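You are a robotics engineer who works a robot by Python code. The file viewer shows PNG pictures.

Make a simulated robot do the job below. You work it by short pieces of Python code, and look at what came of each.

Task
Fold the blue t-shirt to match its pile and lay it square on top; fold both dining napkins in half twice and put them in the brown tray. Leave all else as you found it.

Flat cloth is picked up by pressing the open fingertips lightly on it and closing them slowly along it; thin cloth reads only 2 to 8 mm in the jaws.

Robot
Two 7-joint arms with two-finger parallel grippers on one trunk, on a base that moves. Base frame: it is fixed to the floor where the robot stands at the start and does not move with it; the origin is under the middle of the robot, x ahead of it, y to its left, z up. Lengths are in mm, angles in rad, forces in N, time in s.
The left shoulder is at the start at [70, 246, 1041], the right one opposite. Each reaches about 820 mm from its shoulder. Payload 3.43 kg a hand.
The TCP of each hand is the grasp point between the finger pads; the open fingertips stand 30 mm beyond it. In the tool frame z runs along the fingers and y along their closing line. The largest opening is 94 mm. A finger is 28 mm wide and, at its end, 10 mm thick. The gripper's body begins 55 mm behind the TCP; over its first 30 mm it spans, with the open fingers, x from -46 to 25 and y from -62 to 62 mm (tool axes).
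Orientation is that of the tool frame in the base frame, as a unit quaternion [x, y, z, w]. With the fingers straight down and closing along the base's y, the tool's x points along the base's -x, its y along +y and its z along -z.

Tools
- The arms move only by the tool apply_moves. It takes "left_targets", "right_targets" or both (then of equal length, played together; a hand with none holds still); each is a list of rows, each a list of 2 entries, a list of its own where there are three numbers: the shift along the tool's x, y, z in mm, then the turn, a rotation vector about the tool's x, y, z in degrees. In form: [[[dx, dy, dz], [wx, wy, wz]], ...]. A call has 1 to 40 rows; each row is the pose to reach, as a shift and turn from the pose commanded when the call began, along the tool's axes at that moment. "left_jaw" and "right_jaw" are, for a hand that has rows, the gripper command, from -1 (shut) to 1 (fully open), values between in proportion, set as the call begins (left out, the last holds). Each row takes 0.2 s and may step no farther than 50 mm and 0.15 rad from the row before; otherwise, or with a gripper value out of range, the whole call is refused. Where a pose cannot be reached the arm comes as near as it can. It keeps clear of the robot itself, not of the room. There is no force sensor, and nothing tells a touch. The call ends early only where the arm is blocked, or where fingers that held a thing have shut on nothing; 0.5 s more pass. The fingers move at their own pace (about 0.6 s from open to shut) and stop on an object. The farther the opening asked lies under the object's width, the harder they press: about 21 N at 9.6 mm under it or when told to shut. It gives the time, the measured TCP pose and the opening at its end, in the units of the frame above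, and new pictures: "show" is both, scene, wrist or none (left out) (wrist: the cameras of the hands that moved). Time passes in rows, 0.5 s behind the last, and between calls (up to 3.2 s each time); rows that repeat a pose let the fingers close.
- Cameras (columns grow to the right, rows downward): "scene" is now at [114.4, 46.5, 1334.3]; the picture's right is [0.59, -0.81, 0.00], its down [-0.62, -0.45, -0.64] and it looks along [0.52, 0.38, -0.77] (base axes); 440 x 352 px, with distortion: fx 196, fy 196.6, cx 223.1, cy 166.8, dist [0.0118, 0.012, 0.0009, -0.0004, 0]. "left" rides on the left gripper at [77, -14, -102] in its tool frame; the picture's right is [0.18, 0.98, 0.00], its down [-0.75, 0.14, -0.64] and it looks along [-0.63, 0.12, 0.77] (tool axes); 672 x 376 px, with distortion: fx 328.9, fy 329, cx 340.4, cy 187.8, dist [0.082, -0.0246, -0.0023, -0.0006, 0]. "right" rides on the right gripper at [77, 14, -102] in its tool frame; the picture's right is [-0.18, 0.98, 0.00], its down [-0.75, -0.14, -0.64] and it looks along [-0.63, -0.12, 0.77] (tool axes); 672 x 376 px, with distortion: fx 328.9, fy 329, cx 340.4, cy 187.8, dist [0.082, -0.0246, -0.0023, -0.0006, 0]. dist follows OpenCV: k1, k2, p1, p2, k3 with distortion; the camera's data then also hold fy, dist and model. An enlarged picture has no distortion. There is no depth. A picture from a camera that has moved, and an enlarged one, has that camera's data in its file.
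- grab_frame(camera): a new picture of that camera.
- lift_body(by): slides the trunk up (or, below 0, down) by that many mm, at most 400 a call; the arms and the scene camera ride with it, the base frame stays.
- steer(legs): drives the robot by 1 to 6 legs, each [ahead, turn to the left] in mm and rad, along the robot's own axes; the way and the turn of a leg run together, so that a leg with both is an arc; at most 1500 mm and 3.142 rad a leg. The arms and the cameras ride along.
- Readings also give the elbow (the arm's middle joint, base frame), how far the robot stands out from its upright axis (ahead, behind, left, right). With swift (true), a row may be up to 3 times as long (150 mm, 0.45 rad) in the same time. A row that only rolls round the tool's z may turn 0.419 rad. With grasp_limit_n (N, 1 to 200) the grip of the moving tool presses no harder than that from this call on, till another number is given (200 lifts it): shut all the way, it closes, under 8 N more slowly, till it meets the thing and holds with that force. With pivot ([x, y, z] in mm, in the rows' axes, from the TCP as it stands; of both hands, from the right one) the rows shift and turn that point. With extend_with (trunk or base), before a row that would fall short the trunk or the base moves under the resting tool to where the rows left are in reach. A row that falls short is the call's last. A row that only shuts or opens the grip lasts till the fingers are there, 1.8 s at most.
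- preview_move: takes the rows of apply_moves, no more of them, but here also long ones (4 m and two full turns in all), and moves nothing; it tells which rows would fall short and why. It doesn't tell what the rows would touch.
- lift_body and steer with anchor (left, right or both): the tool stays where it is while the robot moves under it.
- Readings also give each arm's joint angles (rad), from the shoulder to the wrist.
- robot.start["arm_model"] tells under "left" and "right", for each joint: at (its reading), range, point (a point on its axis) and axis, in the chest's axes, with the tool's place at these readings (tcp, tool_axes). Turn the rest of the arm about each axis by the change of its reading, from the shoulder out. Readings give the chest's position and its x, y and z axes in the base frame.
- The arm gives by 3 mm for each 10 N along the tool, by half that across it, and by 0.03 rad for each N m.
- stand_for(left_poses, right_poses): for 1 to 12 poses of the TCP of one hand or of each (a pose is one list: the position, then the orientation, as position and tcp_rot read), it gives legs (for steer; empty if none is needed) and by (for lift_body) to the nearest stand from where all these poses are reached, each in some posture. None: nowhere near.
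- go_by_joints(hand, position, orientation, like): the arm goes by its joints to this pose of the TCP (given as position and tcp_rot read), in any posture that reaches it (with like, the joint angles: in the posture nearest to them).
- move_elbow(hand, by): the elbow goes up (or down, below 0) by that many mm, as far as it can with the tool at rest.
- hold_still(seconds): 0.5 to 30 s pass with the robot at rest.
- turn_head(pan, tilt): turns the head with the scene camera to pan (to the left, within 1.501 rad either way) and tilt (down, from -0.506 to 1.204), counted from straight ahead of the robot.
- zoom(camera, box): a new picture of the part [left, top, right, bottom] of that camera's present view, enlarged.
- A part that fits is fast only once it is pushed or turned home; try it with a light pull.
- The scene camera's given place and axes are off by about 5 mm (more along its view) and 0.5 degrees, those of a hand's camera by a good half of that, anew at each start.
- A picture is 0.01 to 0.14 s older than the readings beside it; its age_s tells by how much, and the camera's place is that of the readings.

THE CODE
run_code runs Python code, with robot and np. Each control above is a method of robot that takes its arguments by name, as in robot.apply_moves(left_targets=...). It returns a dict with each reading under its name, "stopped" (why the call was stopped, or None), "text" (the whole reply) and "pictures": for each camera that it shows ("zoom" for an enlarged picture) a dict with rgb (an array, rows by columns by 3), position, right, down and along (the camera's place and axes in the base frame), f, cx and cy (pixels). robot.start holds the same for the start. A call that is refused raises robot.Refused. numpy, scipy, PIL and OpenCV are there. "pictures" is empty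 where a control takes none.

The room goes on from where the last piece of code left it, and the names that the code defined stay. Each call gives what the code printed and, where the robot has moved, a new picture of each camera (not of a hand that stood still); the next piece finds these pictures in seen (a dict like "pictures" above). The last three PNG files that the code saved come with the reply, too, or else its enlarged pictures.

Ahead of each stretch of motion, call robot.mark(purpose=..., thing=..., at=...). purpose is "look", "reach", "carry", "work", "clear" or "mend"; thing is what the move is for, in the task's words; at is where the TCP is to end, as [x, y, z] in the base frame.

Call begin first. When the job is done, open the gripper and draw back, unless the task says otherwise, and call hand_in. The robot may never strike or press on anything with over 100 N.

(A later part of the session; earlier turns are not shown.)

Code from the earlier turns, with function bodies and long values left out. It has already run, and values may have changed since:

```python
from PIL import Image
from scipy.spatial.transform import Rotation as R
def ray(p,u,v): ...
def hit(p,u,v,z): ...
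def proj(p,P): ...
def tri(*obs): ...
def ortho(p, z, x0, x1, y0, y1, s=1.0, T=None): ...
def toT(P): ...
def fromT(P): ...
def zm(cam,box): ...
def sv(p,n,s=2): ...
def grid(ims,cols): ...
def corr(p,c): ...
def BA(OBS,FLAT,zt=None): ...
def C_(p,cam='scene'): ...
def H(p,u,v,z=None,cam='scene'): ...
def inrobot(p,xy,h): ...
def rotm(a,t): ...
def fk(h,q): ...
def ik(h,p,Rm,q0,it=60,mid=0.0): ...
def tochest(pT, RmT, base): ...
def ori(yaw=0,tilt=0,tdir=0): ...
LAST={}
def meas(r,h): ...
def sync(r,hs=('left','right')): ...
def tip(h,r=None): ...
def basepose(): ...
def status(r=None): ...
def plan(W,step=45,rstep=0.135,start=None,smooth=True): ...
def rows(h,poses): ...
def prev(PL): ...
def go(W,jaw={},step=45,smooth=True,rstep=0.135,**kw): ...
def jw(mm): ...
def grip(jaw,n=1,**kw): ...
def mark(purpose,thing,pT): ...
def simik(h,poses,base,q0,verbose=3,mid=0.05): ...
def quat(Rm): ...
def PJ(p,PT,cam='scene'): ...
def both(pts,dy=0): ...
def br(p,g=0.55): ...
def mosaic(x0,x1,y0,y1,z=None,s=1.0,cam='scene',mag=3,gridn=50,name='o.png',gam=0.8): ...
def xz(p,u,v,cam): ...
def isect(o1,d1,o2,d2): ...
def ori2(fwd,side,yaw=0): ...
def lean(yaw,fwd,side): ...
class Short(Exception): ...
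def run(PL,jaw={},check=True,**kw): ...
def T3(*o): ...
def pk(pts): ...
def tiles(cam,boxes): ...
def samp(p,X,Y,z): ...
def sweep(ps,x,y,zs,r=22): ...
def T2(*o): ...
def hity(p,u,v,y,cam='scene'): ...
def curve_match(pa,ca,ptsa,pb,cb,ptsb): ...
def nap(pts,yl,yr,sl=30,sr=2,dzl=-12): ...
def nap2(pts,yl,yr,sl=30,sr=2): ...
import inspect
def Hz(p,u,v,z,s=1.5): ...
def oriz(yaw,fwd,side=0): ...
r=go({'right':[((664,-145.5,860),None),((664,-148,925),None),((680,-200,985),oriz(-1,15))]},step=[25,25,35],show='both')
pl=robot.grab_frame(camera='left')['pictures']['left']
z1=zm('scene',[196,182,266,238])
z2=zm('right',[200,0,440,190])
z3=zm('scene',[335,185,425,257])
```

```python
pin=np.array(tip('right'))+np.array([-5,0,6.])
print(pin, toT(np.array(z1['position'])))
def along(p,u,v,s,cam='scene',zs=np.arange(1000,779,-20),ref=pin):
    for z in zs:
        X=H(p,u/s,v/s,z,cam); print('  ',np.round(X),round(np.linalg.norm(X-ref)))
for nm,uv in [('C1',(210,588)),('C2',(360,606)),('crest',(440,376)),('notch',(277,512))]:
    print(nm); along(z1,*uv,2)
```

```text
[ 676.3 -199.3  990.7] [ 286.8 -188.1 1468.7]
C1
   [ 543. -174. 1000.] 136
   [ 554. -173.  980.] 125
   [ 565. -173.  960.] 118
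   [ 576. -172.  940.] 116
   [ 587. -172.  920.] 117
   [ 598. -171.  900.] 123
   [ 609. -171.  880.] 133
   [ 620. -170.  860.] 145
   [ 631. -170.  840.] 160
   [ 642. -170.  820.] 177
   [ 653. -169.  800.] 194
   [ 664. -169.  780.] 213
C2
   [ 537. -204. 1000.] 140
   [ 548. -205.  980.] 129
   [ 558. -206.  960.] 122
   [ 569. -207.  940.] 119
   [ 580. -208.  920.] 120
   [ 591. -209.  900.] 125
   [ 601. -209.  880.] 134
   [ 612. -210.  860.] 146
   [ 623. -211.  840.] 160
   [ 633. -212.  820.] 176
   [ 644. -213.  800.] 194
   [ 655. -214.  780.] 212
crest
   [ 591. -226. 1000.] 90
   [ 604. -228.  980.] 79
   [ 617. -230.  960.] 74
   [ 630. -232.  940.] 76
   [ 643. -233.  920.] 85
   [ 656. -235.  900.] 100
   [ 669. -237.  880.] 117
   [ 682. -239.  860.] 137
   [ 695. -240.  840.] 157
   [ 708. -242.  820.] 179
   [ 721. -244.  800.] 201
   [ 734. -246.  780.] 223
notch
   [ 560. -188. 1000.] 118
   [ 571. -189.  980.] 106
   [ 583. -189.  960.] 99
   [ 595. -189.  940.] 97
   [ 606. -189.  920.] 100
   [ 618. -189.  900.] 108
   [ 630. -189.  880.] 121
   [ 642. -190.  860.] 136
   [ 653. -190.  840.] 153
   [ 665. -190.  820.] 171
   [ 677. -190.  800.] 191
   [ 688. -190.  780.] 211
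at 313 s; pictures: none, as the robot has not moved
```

```python
print([np.round(j['range'],2).tolist() for j in (robot.start['arm_model']['right']['joints'] if 'joints' in robot.start['arm_model']['right'] else [])], robot.start['arm_model']['right'].keys())
for yw in (-35,-50,-62):
    W={'right':[((665,-180,1080),oriz(yw/2,15)),((645,-150,1170),oriz(yw,15))]}
    P=plan(W); prev(P)
print(basepose(), LAST.keys() if isinstance(LAST,dict) else type(LAST))
```

```text
[] dict_keys(['at', 'range', 'point', 'axis', 'slides', 'tcp', 'tool_axes'])
5 rows: every row is in reach
7 rows: every row is in reach
8 rows: every row is in reach
(np.float64(151.69049341295303), np.float64(-178.40628971013004), np.float64(-0.07144918061314232), np.float64(1164.8)) dict_keys(['stopped', 'text', 'clock', 'left_position', 'left_tcp_rot', 'left_width', 'left_joint angles', 'left_elbow', 'right_position', 'right_tcp_rot', 'right_width', 'right_joint angles', 'right_elbow', 'trunk travel left (down, up)', 'robot x, y, heading', 'stands out', 'chest position', 'chest axes', 'head pan, tilt', "left joints allow a turn about the tool's z of", "right joints allow a turn about the tool's z of", 'right hand out of reach, approached as far as the arm can'])
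at 313 s; pictures: scene
```

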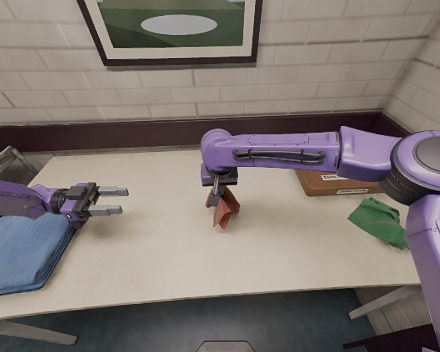

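```python
print(np.round(robot.start['arm_model']['right']['range'],2).tolist())
mark('mend','red dining napkin',(640,-130,1172))
r=go({'right':[((665,-170,1080),oriz(-30,15)),((640,-130,1170),oriz(-60,15))]},step=35,show='both')
status()
pl=robot.grab_frame(camera='left')['pictures']['left']; sv(pl,'l.png',1.3)
z1=zm('scene',[150,140,260,228]); sv(br(z1,0.75),'z1.png',2)
```

```text
[[-1.15, 2.97], [-0.4, 2.57], [-2.57, 2.57], [0.03, 2.51], [-2.86, 2.86], [-2.86, 2.86], [-3.0, 3.0]]
t 315.9 stopped None base [ 151.8 -178.6   -4.1 1164.7]
  left tip [ 641.1   70.1 1018.9] cmd [ 640.   70. 1020.] w 49.6 q [2.3, 0.58, -0.29, 1.6, -2.86, 2.07, -0.15] elb [ 447.  213. 1302.]
  right tip [ 640.5 -129.6 1169.6] cmd [ 640. -130. 1170.] w 1.9 q [2.38, -0.25, 1.12, 0.97, -0.1, -2.09, 2.71] elb [ 409. -346. 1354.]
at 316 s; pictures: scene, right, l.png, z1.png
```

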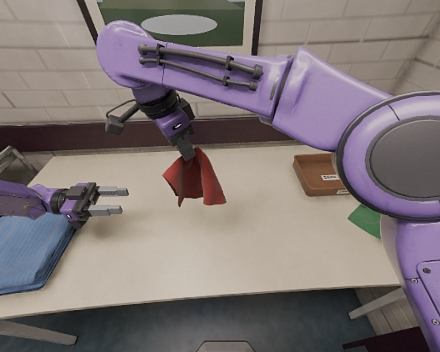

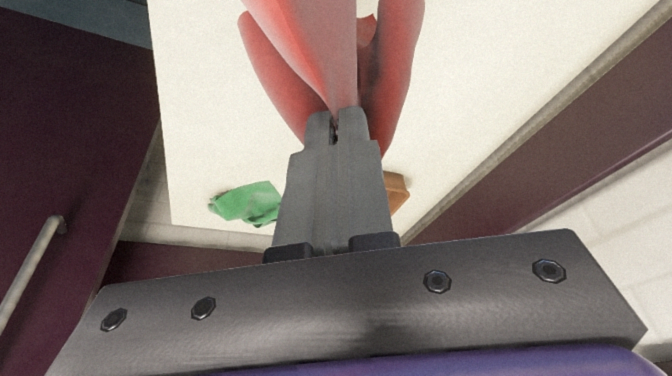

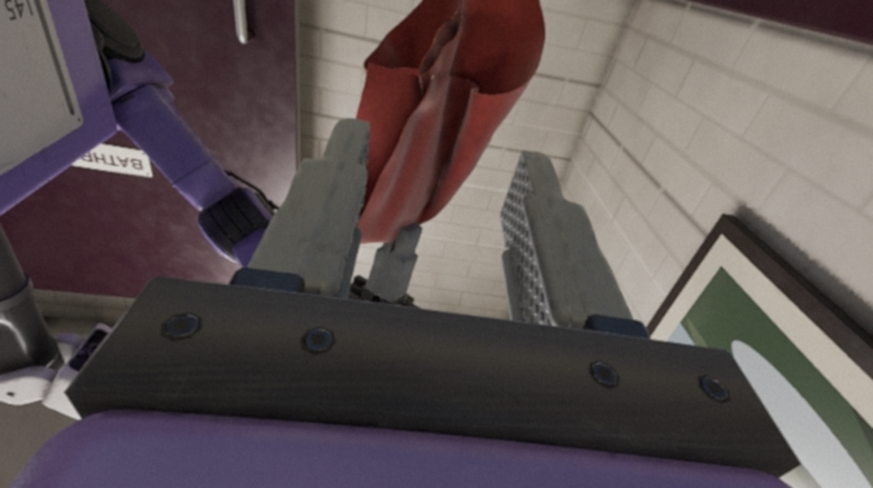

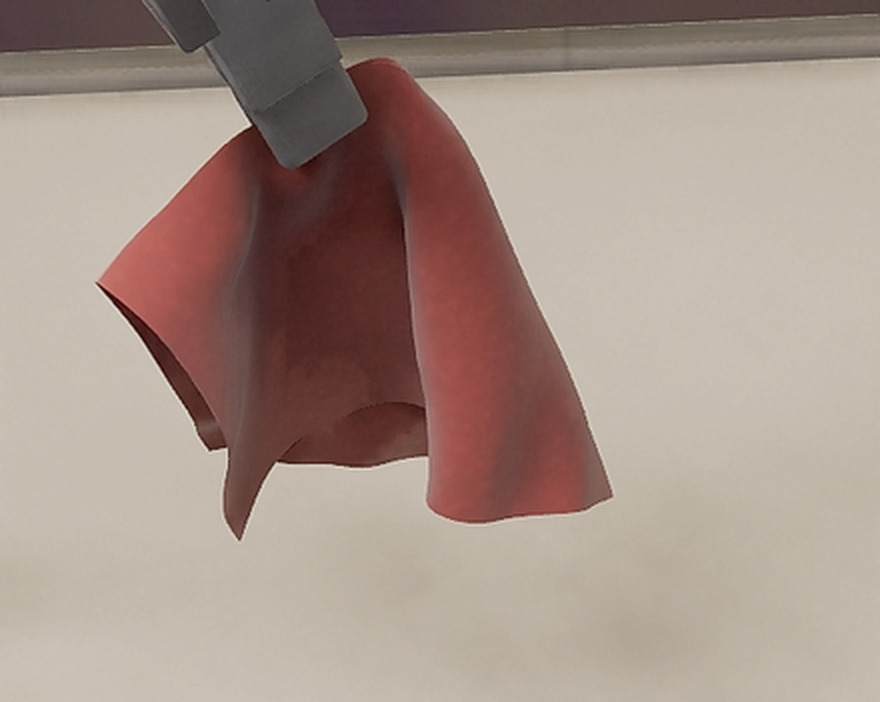

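```python
zl=zm('left',[230,0,480,200]); sv(br(zl,0.65),'zl.png',1.6); print(zl['rgb'].shape)
# epipolar tracks of scene points in the left zoom
im=Image.fromarray(np.array(br(zl,0.65)) if not isinstance(br(zl,0.65),dict) else br(zl,0.65)['rgb']).resize((int(zl['rgb'].shape[1]*1.6),int(zl['rgb'].shape[0]*1.6)))
from PIL import ImageDraw
d=ImageDraw.Draw(im)
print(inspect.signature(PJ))
for nm,uv,col in [('A',(240,540),'yellow'),('B',(210,449),'cyan'),('crest',(96,283),'lime'),('D',(612,496),'white')]:
    for z in range(900,1160,20):
        X=H(z1,uv[0]/2,uv[1]/2,z,'scene'); q=np.ravel(PJ(zl,X,'left'))*1.6
        d.ellipse([q[0]-2,q[1]-2,q[0]+2,q[1]+2],fill=col); d.text((q[0]+4,q[1]-5),str(z),fill=col)
im.save('ze.png')
```

```text
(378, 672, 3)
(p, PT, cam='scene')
at 318 s; pictures: zl.png, ze.png
```

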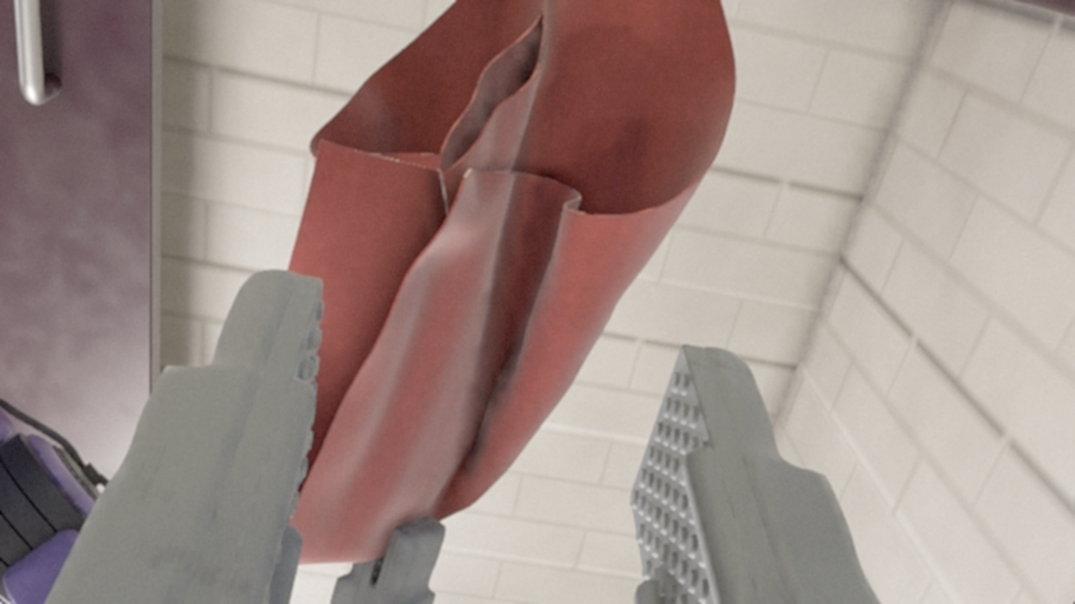

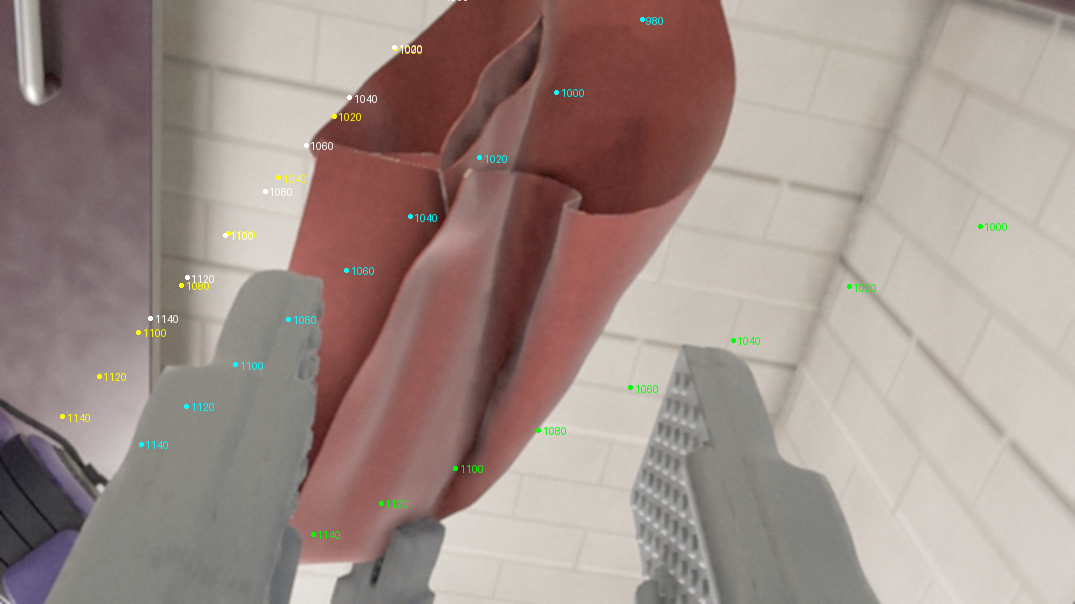

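```python
print('A',T3((z1,'scene',120,270),(zl,'left',318/1.6,140/1.6)))
print('B',T3((z1,'scene',105,224.5),(zl,'left',466/1.6,172/1.6)))
print('crest',T3((z1,'scene',48,141.5),(zl,'left',298/1.6,555/1.6)))
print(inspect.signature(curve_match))
def cm(p1,c1,uv,s1,p2,c2,poly,s2,zs=np.arange(880,1320,1.)):
    poly=np.array(poly,float); seg=np.concatenate([np.linspace(a,b,30) for a,b in zip(poly[:-1],poly[1:])])
    best=None
    for z in zs:
        X=H(p1,uv[0]/s1,uv[1]/s1,z,c1); q=np.ravel(PJ(p2,X,c2))*s2
        d=np.linalg.norm(seg-q,axis=1); i=d.argmin()
        if best is None or d[i]<best[0]: best=(d[i],np.round(X),np.round(seg[i]))
    return best
Aside=[(318,140),(380,155),(440,168),(447,210)]
Anear=[(318,140),(310,190),(290,270)]
Bside=[(466,172),(530,175),(578,195),(570,208),(620,213),(680,198)]
Bnear=[(466,172),(440,230),(410,268),(370,355),(330,430),(295,520)]
for uv in [(257,497),(275,462),(300,438)]: print('Aside',cm(z1,'scene',uv,2,zl,'left',Aside,1.6))
for uv in [(224,510),(226,460),(215,415)]: print('Anear',cm(z1,'scene',uv,2,zl,'left',Anear,1.6))
for uv in [(228,448),(280,461),(360,466),(425,456)]: print('Bside',cm(z1,'scene',uv,2,zl,'left',Bside,1.6))
for uv in [(197,428),(170,385),(140,335)]: print('Bnear',cm(z1,'scene',uv,2,zl,'left',Bnear,1.6))
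```

```text
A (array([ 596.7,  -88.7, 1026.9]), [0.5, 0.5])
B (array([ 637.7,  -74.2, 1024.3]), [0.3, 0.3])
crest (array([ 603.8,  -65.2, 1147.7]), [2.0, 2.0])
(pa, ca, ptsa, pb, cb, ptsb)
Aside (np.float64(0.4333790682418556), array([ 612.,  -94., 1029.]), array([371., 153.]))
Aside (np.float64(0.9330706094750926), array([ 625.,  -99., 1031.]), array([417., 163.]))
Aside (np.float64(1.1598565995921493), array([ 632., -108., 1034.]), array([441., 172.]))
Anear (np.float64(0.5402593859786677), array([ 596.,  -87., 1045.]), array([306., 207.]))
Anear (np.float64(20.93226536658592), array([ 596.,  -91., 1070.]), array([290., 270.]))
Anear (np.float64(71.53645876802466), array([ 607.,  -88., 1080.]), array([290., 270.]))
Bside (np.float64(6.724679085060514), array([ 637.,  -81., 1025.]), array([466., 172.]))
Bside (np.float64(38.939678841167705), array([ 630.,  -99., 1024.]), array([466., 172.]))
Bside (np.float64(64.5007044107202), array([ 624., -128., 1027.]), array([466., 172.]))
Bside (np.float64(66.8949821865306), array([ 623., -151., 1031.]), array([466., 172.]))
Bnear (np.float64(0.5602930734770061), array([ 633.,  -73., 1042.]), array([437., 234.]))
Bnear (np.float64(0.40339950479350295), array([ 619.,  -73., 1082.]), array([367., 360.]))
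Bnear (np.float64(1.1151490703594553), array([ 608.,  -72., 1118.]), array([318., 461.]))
at 318 s; pictures: none, as the robot has not moved
```

```python
Rz=lambda a:R.from_euler('z',a,degrees=True).as_matrix()
RL=Rz(52)@ori(-90,85,-90); d=RL[:,2]; print(np.round(d,2))
A=np.array([596.7+100,-88.7-10,1026.9])
pre=A-42*d+np.array([0,0,15.])
W={'right':[((740,-140,1170),None)],'left':[(pre,RL)]}
P=plan(W,step=25); prev(P)
W2={'left':[(pre,RL),(pre+68*d,RL)]}; prev(plan(W2))
```

```text
[ 0.8 -0.6 -0.1]
7 rows: right hand would fall short: row 4, 5, 6, 7 (row 4: the arm would meet the robot's body; short by 7.0 mm and 0.0 rad; no clear posture reaches the last pose from here; it does with the base 100.0 mm ahead and 0.0 to the left; it does with the tool turned by [0.436, 0.279, 0.087] rad about the base axes; with extend_with the robot looks for a place from which the rows are in reach)
9 rows: every row is in reach
at 318 s; pictures: scene
```

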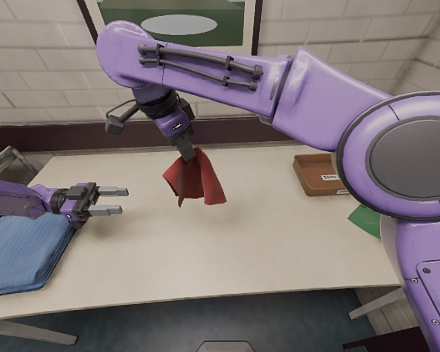

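```python
for tgt in [(720,-170,1100),(700,-170,1120),(690,-170,1100)]:
    sh=np.array(tgt)-np.array([640,-130,1170.])
    A=np.array([596.7,-88.7,1026.9])+sh
    pre=A-42*d+np.array([0,0,15.])
    W={'right':[(tgt,None)],'left':[(pre,RL)]}
    print(tgt,A,pre); prev(plan(W,step=25))
    prev(plan({'left':[(pre,RL),(pre+68*d,RL)]}))
```

```text
(720, -170, 1100) [ 676.7 -128.7  956.9] [ 643.7 -102.9  975.6]
8 rows: every row is in reach
9 rows: every row is in reach
(700, -170, 1120) [ 656.7 -128.7  976.9] [ 623.7 -102.9  995.6]
8 rows: every row is in reach
9 rows: every row is in reach
(690, -170, 1100) [ 646.7 -128.7  956.9] [ 613.7 -102.9  975.6]
8 rows: every row is in reach
9 rows: every row is in reach
at 318 s; pictures: scene
```

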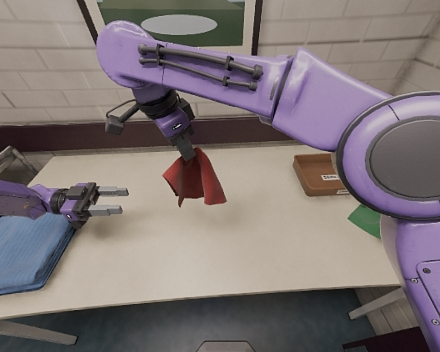

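```python
tgt=(705,-160,1115)
sh=np.array(tgt)-np.array([640,-130,1170.])
A=np.array([596.7,-88.7,1026.9])+sh
pre=A-42*d+np.array([0,0,15.])
mark('mend','red dining napkin',pre-30*d)
r=go({'right':[(tgt,None)],'left':[(pre,RL)]},jaw={'left':jw(38)},step=25,show='none')
status()
zl=zm('left',[200,0,480,200]); sv(br(zl,0.65),'zl.png',1.4)
z1=zm('scene',[160,165,260,245]); sv(br(z1,0.75),'z1.png',2)
```

```text
t 319.7 stopped None base [ 151.5 -178.7   -4.1 1165.6]
  left tip [629.4 -92.7 989.7] cmd [628.7 -92.9 990.6] w 37.8 q [2.32, 0.36, 0.09, 2.46, -1.23, 1.65, -0.82] elb [ 465.  146. 1329.]
  right tip [ 704.8 -160.1 1114. ] cmd [ 705. -160. 1115.] w 1.9 q [2.2, -0.25, 1.04, 0.86, -0.27, -1.99, 2.55] elb [ 441. -350. 1314.]
at 320 s; pictures: scene, right, left, zl.png, z1.png
```

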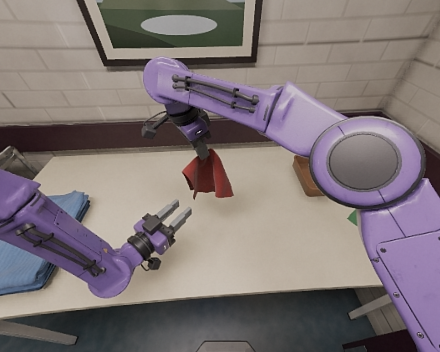

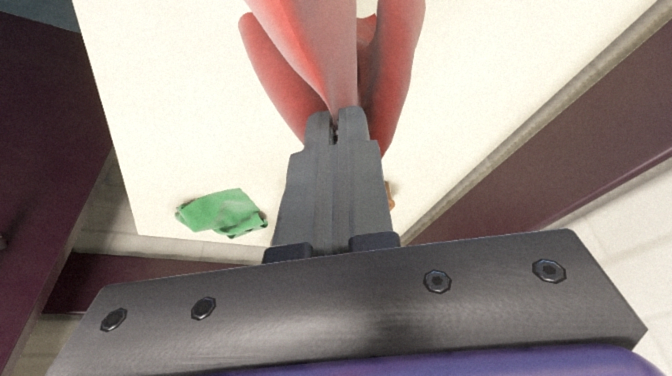

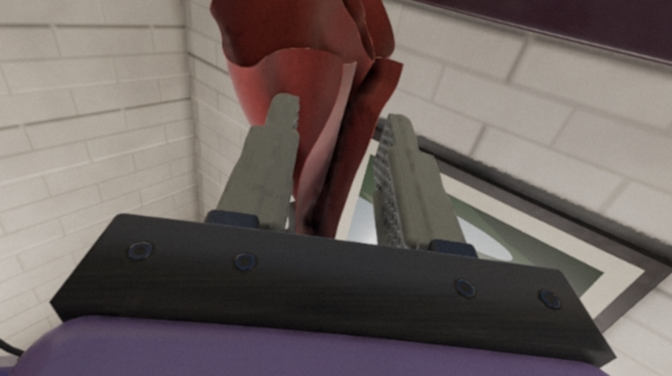

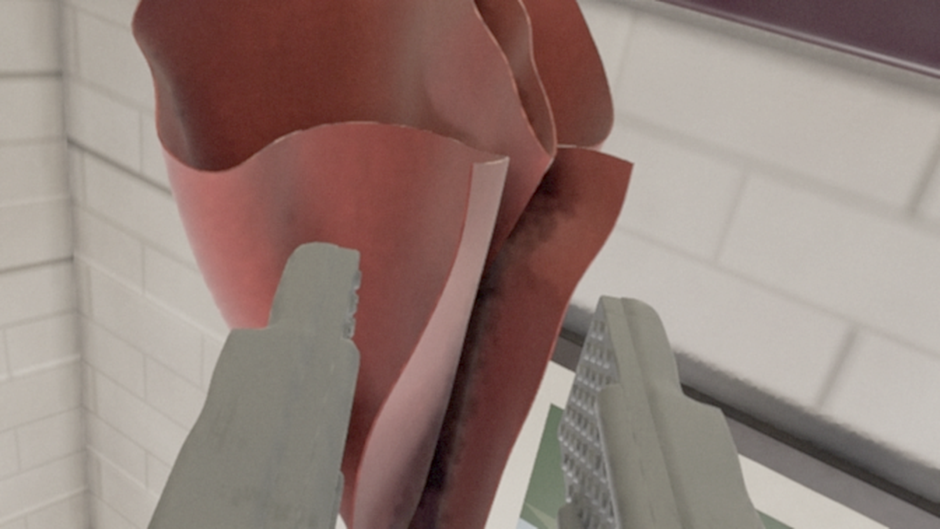

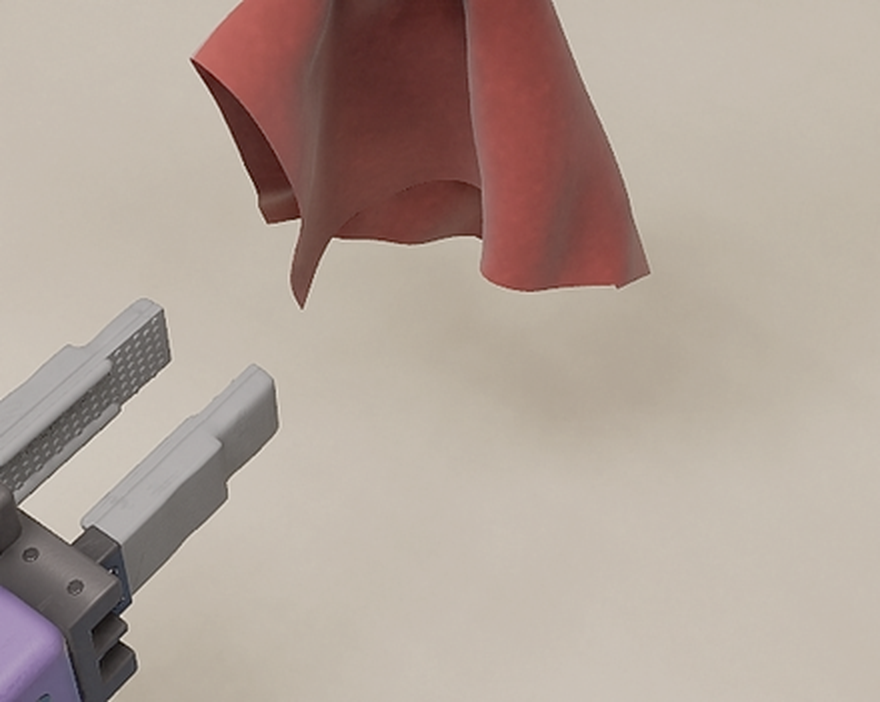

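```python
A,e=T3((z1,'scene',301/2,308/2),(zl,'left',508/1.4,158/1.4)); print(A,e)
B,e=T3((z1,'scene',268/2,223/2),(zl,'left',633/1.4,164/1.4)); print(B,e)
tl=np.array(tip('left'))
loc=lambda X:np.round(RL.T@(np.array(X)-tl))
print(np.round(RL,2)); print('A',loc(A),'B',loc(B))
Aside=[(508,158),(475,162),(465,145),(410,126),(350,122),(280,140),(240,168),(210,172)]
for uv in [(312,280),(322,255),(332,236),(370,202),(440,180)]:
    b=cm(z1,'scene',uv,2,zl,'left',Aside,1.4); print(b,loc(b[1]))
Anear=[(508,158),(492,240),(470,320),(445,410),(420,520)]
for uv in [(291,280),(297,250),(301,215),(285,165)]:
    b=cm(z1,'scene',uv,2,zl,'left',Anear,1.4); print(b,loc(b[1]))
```

```text
[ 664.8 -116.9  968.4] [1.8, 1.8]
[ 701.5 -105.5  970.8] [0.3, 0.3]
[[-0.1  0.6  0.8]
 [ 0.1  0.8 -0.6]
 [-1.  -0.  -0.1]]
A [17.  3. 44.] B [13. 34. 66.]
(np.float64(1.1866432421650703), array([ 673., -122.,  972.]), array([498., 159.])) [13.  4. 54.]
(np.float64(0.6695522792883395), array([ 683., -126.,  974.]), array([508., 158.])) [10.  7. 64.]
(np.float64(3.347063583751492), array([ 689., -130.,  976.]), array([508., 158.])) [ 8.  7. 71.]
(np.float64(1.6325309317984724), array([ 700., -144.,  982.]), array([482., 161.])) [ 0.  3. 88.]
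(np.float64(1.8844454109711077), array([ 708., -170.,  982.]), array([423., 131.])) [ -2. -13. 110.]
(np.float64(1.7879620236339113), array([ 667., -116.,  981.]), array([497., 215.])) [ 5.  5. 45.]
(np.float64(1.0177145834896175), array([ 672., -119.,  991.]), array([488., 254.])) [-6.  5. 49.]
(np.float64(1.0659599894083398), array([ 675., -122., 1006.]), array([473., 309.])) [-21.   5.  52.]
(np.float64(1.5377009229178626), array([ 669., -120., 1039.]), array([438., 440.])) [-53.   3.  43.]
at 320 s; pictures: none, as the robot has not moved
```

```python
g=tl+RL@np.array([2,3,73.])
mark('mend','red dining napkin',g-30*d)
r=go({'left':[(g,None)]},step=20)
r=grip({'left':-1},show='both')
status()
z1=zm('scene',[160,150,260,230]); sv(br(z1,0.75),'z1.png',2)
```

```text
t 322.3 stopped None base [ 151.7 -178.5   -4.1 1165.6]
  left tip [ 689.4 -135.3  980.8] cmd [ 688.4 -135.   981.3] w 6.2 q [2.23, 0.26, 0.23, 2.23, -1.04, 1.51, -0.7] elb [ 484.  112. 1315.]
  right tip [ 704.9 -159.6 1114. ] cmd [ 705. -160. 1115.] w 1.9 q [2.19, -0.25, 1.04, 0.85, -0.27, -1.99, 2.55] elb [ 441. -350. 1314.]
at 322 s; pictures: scene, left, z1.png
```

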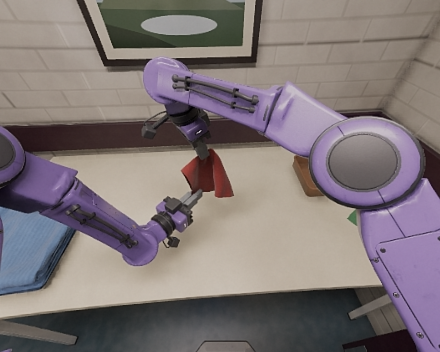

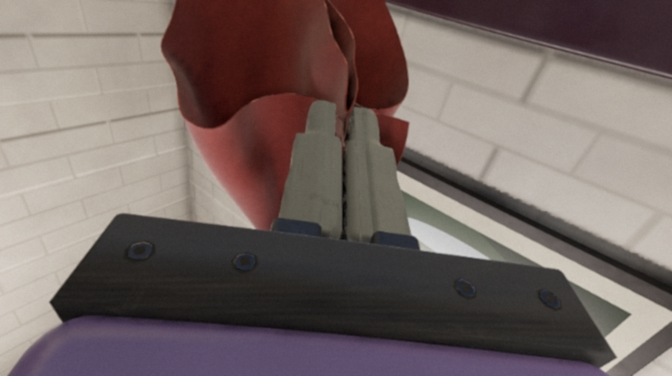

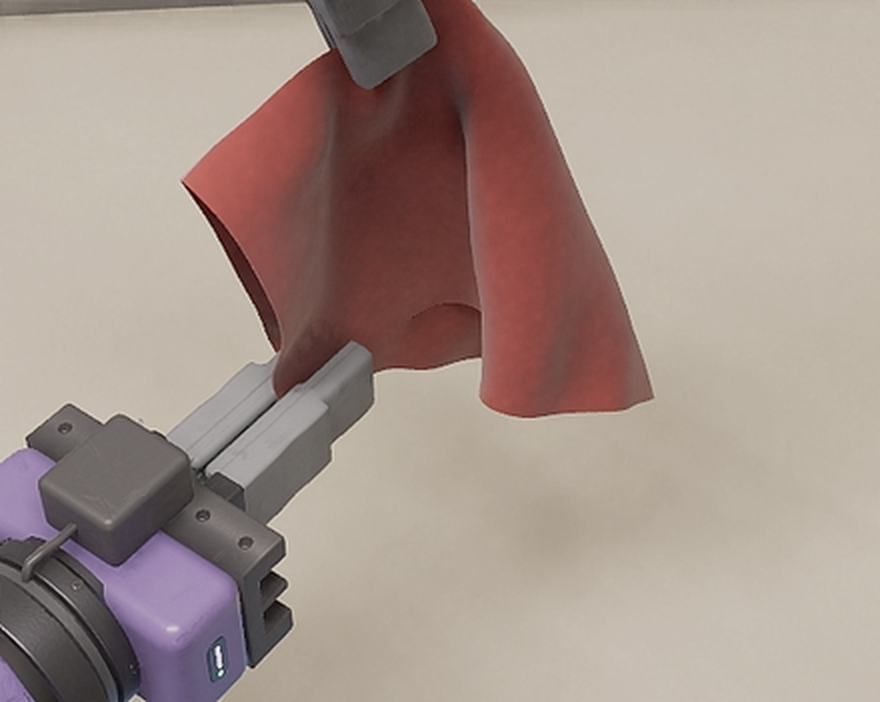

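```python
r=robot.grab_frame(camera='left'); print({k:v for k,v in r.items() if 'width' in k or k=='clock'})
zl=zm('left',[280,70,420,170]); sv(br(zl,0.6),'zl.png',1.4)
```

```text
{}
at 324 s; pictures: zl.png
```

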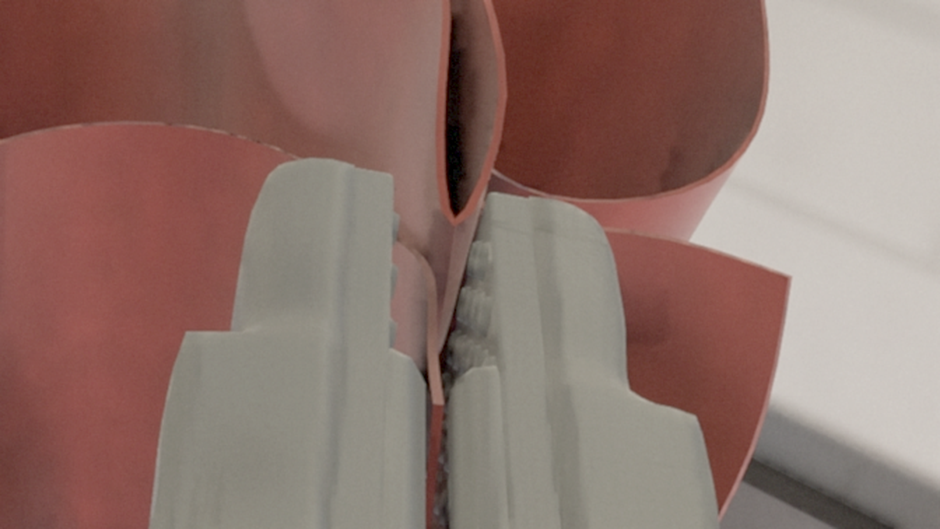

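```python
W={'right':[((700,-235,1135),oriz(-30,15)),((680,-330,1110),ori(30,15,60)),((650,-310,1050),ori(90,50,90)),((640,-250,1005),ori(90,88,90))],
   'left':[((675,-110,1010),Rz(38)@ori(-90,75,-90)),((655,-80,1100),Rz(15)@ori(-90,50,-90)),((640,-70,1200),ori(-90,25,-90)),((640,-70,1270),ori(-90,3,-90))]}
P=plan(W); pv=prev(P)
if 'every row is in reach' in pv['text']:
    mark('mend','red dining napkin',(640,-70,1300))
    grip({'right':jw(50)}); status()
    r=go(W,show='both'); status()
```

```text
26 rows: every row is in reach
t 325.0 stopped None base [ 151.7 -178.5   -4.1 1165.6]
  left tip [ 689.4 -135.3  980.8] cmd [ 688.4 -135.   981.3] w 6.2 q [2.23, 0.26, 0.23, 2.23, -1.04, 1.51, -0.7] elb [ 484.  112. 1315.]
  right tip [ 705.3 -159.5 1113.7] cmd [ 705. -160. 1115.] w 49.6 q [2.19, -0.25, 1.04, 0.85, -0.27, -1.99, 2.55] elb [ 441. -348. 1313.]
t 331.9 stopped None base [ 151.5 -178.8   -4.1 1164. ]
  left tip [ 640.7  -69.8 1269.7] cmd [ 640.  -70. 1270.] w 6.2 q [2.62, 0.44, 0.99, 1.32, 0.12, -2.2, -0.02] elb [ 397.  152. 1391.]
  right tip [ 640.4 -250.4 1004.9] cmd [ 640. -250. 1005.] w 49.6 q [0.84, 0.86, 2.09, 1.68, -0.18, -1.1, -1.28] elb [ 353. -644. 1036.]
at 332 s; pictures: scene, right, left
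```

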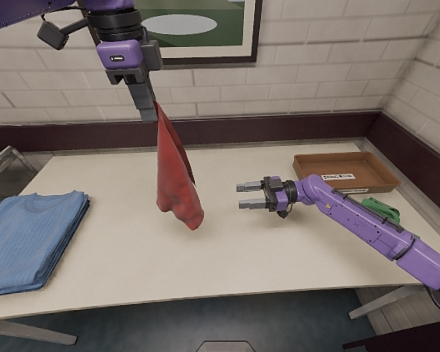

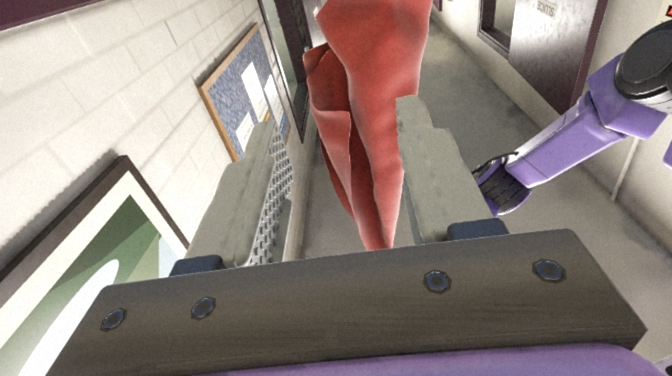

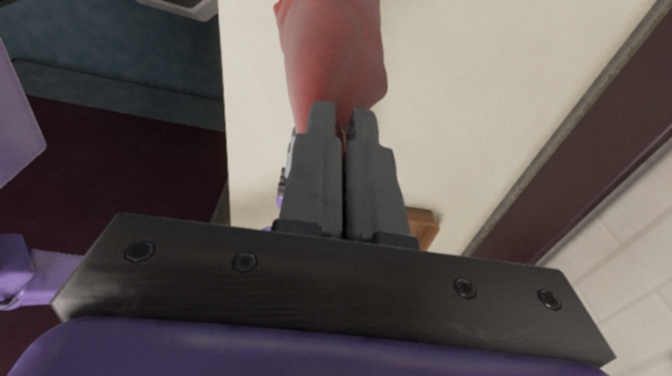

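```python
z1=zm('scene',[105,90,255,240]); sv(br(z1,0.7),'z1.png',2)
zr=zm('right',[250,0,470,260]); sv(br(zr,0.9),'zr.png',1.6)
zl=zm('left',[270,60,410,170]); sv(br(zl,0.6),'zl.png',1.2)
```

```text
at 334 s; pictures: z1.png, zr.png, zl.png
```

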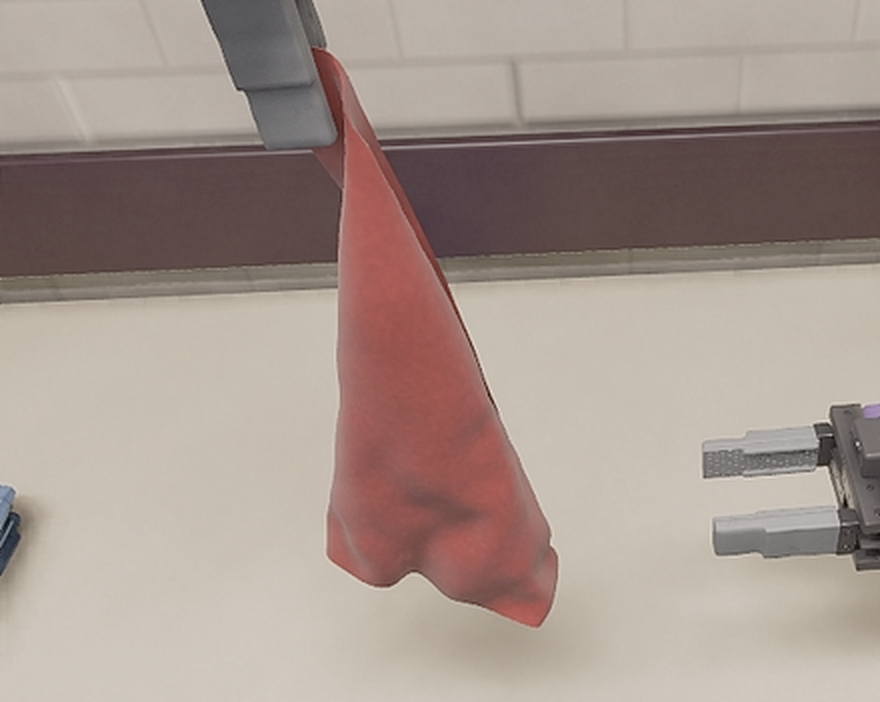

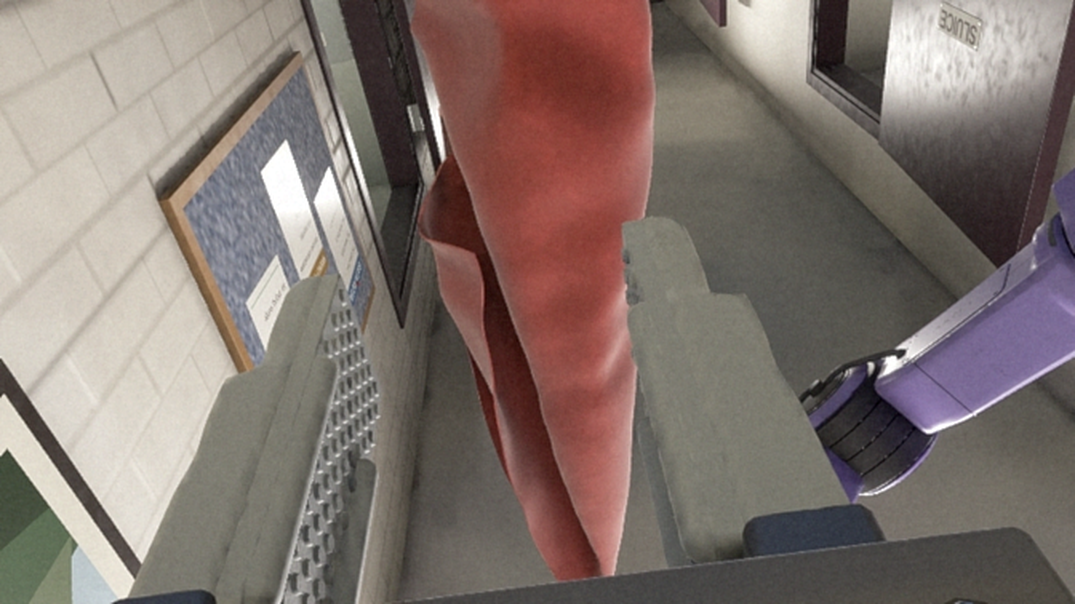

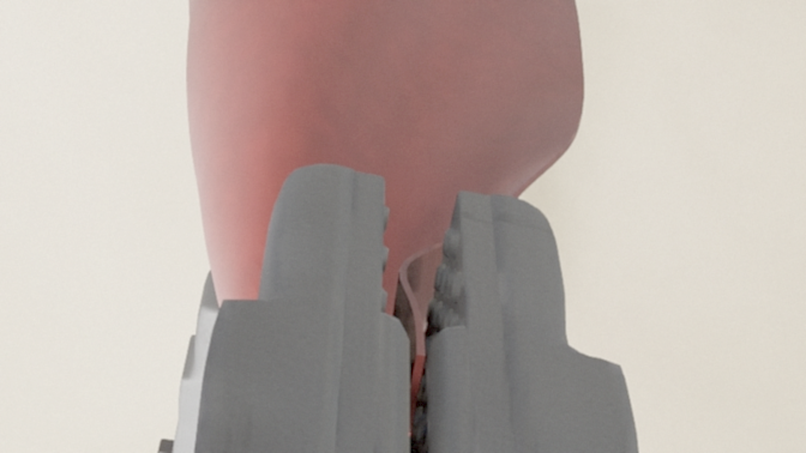

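```python
z2=zm('scene',[140,95,200,150]); sv(br(z2,0.6),'z2.png',2)
z3=zm('scene',[150,175,225,240]); sv(br(z3,0.6),'z3.png',2)
zr2=zm('right',[280,0,420,140]); sv(br(zr2,0.9),'zr.png',1.6)
```

```text
at 334 s; pictures: z2.png, z3.png, zr.png
```

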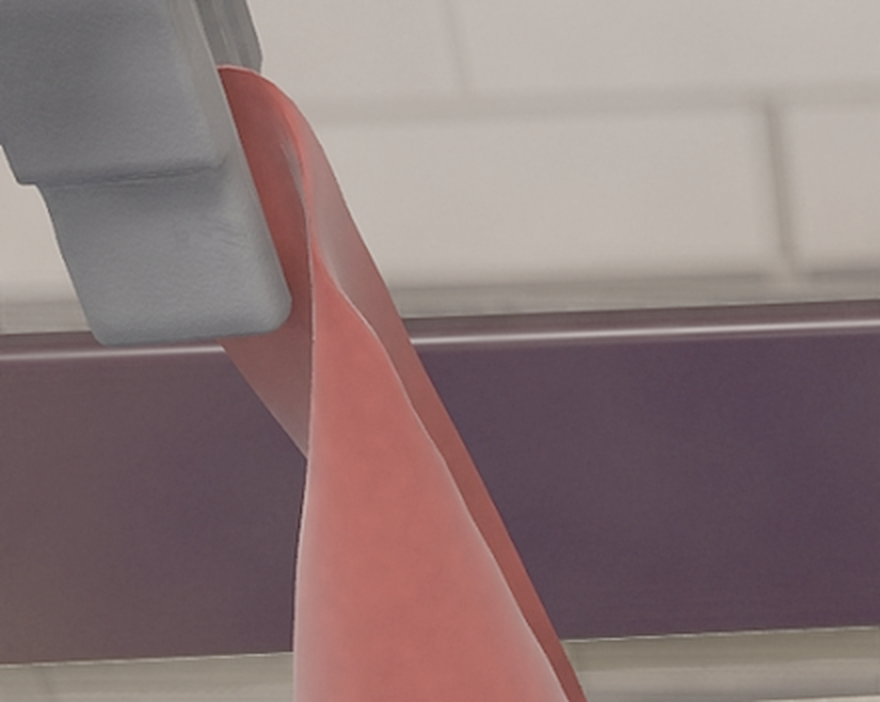

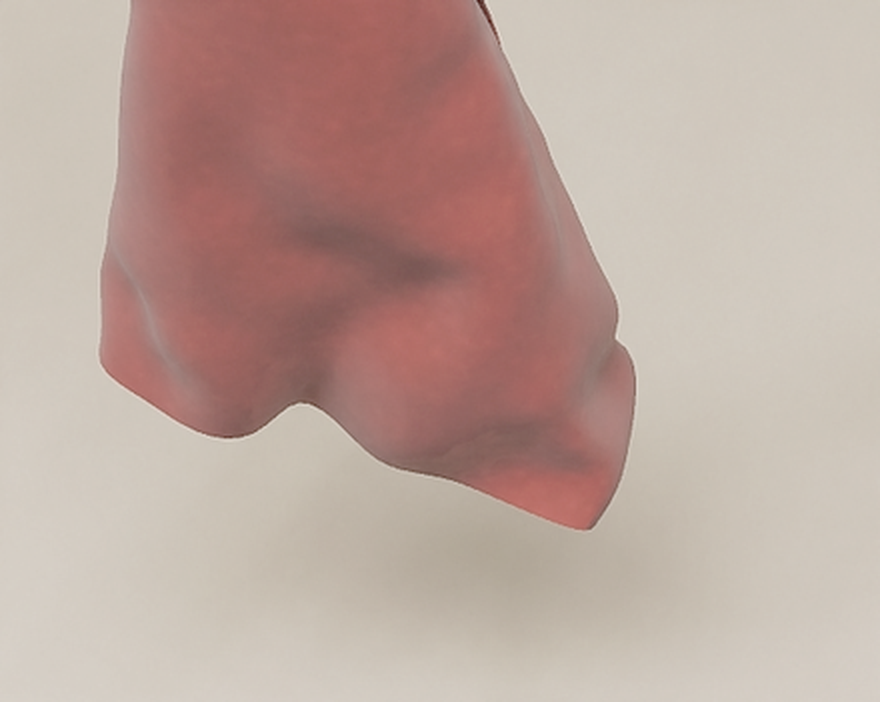

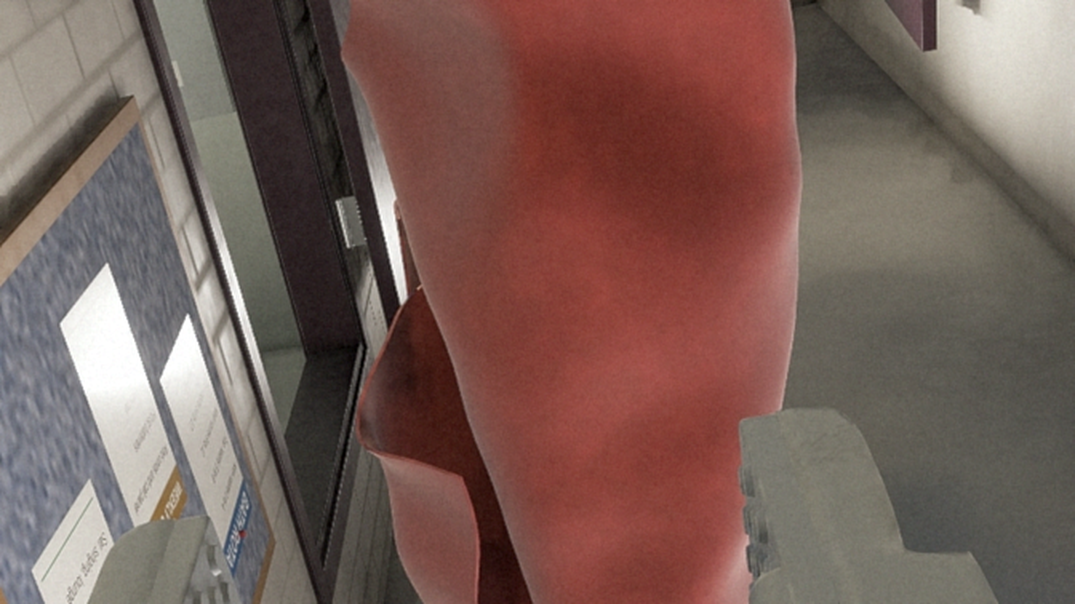

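```python
pr=robot.grab_frame(camera='right')['pictures']['right']
im=Image.fromarray(pr['rgb']).resize((672*2,376*2),Image.LANCZOS); dd=ImageDraw.Draw(im)
pinL=np.array(tip('left'))+np.array([0,0,20.])
for nm,uv,col in [('notch',(617,335),'yellow'),('low',(590,528),'cyan'),('left',(102,365),'lime'),('e',(490,35),'white')]:
    print(nm)
    for z in range(880,1120,20):
        X=H(z3,uv[0]/2,uv[1]/2,z,'scene'); q=np.ravel(PJ(pr,X,'right'))*2
        dd.ellipse([q[0]-2,q[1]-2,q[0]+2,q[1]+2],fill=col); dd.text((q[0]+4,q[1]-5),str(z),fill=col)
        if z%40==0: print('  ',np.round(X),round(np.linalg.norm(X-pinL)))
im.crop((400,0,1000,560)).resize((900,840)).save('ze.png')
```

```text
notch
   [ 700. -142.  880.] 420
   [ 672. -145.  920.] 379
   [ 644. -148.  960.] 339
   [ 615. -151. 1000.] 302
   [ 587. -154. 1040.] 269
   [ 559. -157. 1080.] 241
low
   [ 630. -134.  880.] 415
   [ 606. -138.  920.] 377
   [ 583. -141.  960.] 342
   [ 559. -144. 1000.] 310
   [ 536. -148. 1040.] 282
   [ 512. -151. 1080.] 259
left
   [701.  26. 880.] 425
   [673.  12. 920.] 380
   [644.  -3. 960.] 337
   [ 616.  -17. 1000.] 296
   [ 588.  -31. 1040.] 258
   [ 559.  -46. 1080.] 226
e
   [839. -95. 880.] 456
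   [ 802. -101.  920.] 404
   [ 764. -107.  960.] 354
   [ 726. -113. 1000.] 305
   [ 689. -119. 1040.] 259
   [ 651. -125. 1080.] 217
at 334 s; pictures: ze.png
```

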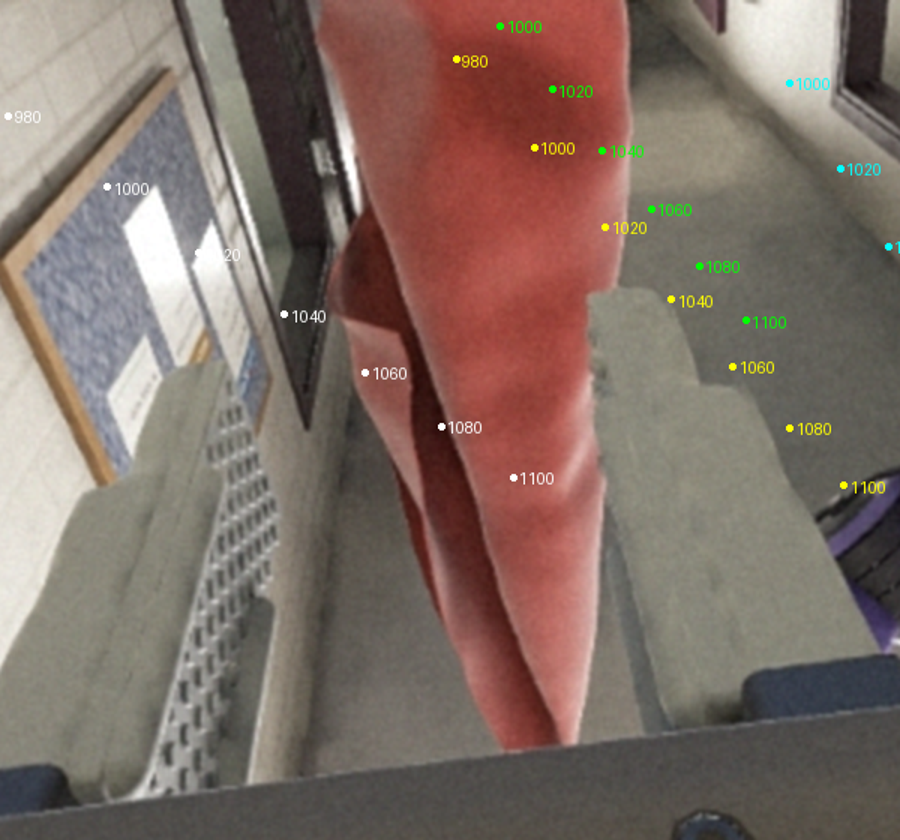

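```python
zl=zm('left',[230,0,450,140]); sv(br(zl,0.7),'zl.png',1.6)
zr3=zm('right',[320,130,420,260]); sv(br(zr3,0.8),'zr.png',1.4)
z4=zm('scene',[145,120,215,200]); sv(br(z4,0.6),'z4.png',2)
cp=toT(np.array(pr['position'])); 
Apin=np.array(tip('left'))+np.array([0,15,27.])
for z in range(990,1070,10):
    X=H(pr,348,111,z,'right'); print(np.round(X),round(np.linalg.norm(X-Apin)),np.round(np.ravel(PJ(z1,X))*2))
```

```text
[ 635. -259.  990.] 368 [721. 516.]
[ 637. -237. 1000.] 348 [687. 506.]
[ 638. -215. 1010.] 328 [652. 496.]
[ 640. -193. 1020.] 309 [617. 486.]
[ 641. -171. 1030.] 291 [580. 476.]
[ 643. -149. 1040.] 274 [543. 466.]
[ 645. -127. 1050.] 257 [504. 455.]
[ 646. -105. 1060.] 242 [465. 444.]
at 334 s; pictures: zl.png, zr.png, z4.png
```

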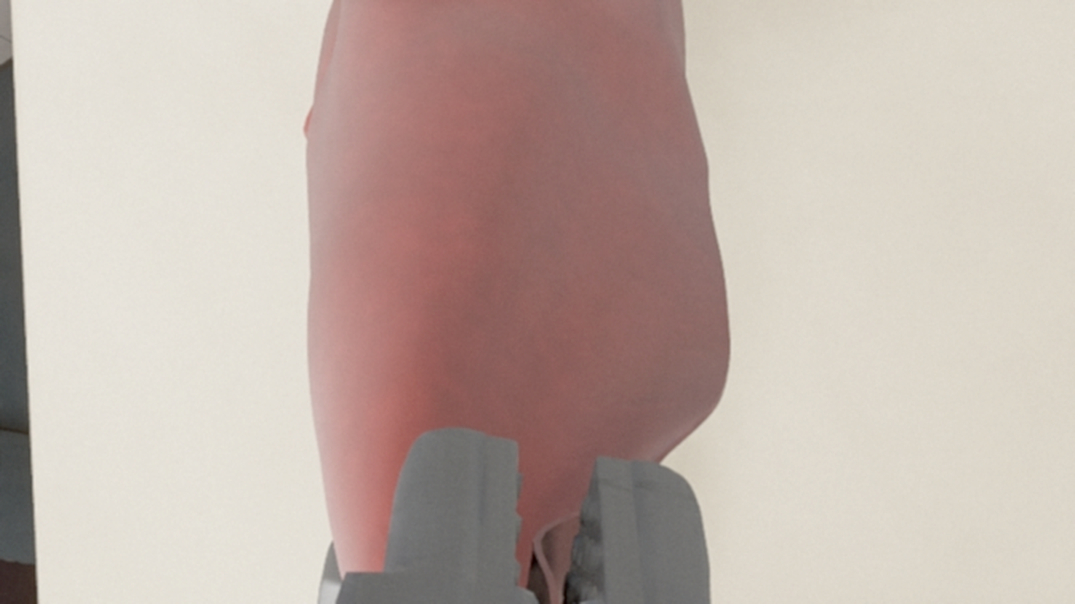

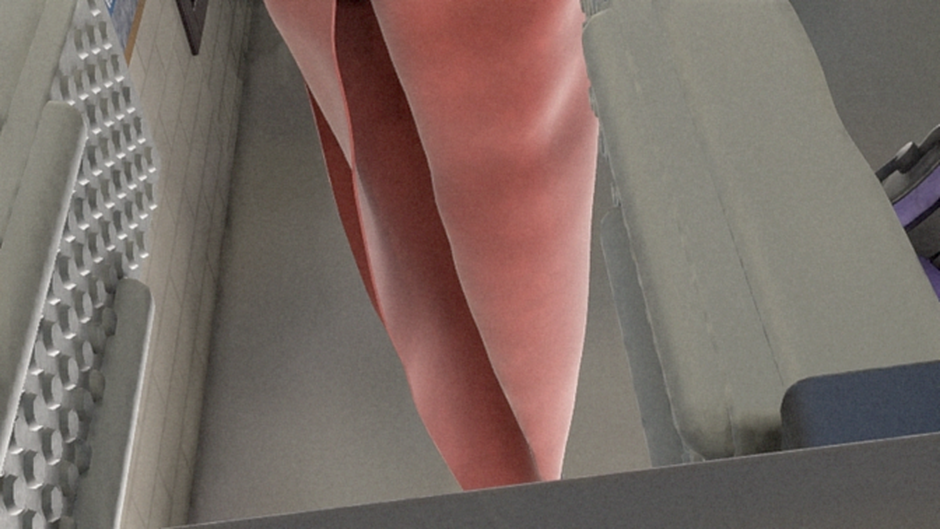

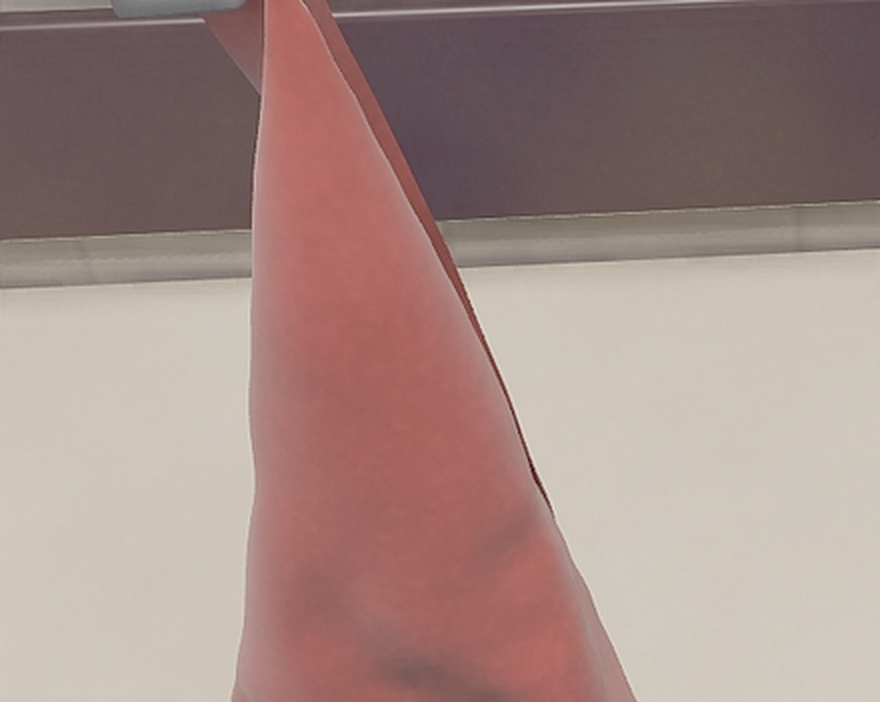

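```python
for tp,ln,fw in [((640,10,1230),45,0),((640,10,1230),35,0),((660,40,1220),45,20),((660,40,1220),45,35),((640,60,1220),55,20)]:
    Rm=R.from_euler('y',-fw,degrees=True).as_matrix()@ori(-90,ln,90)
    print(tp,ln,fw,end=' '); prev(plan({'left':[(tp,Rm)]}))
```

```text
(640, 10, 1230) 45 0 7 rows: every row is in reach
(640, 10, 1230) 35 0 5 rows: every row is in reach
(660, 40, 1220) 45 20 7 rows: every row is in reach
(660, 40, 1220) 45 35 8 rows: every row is in reach
(640, 60, 1220) 55 20 8 rows: every row is in reach
at 334 s; pictures: scene
```

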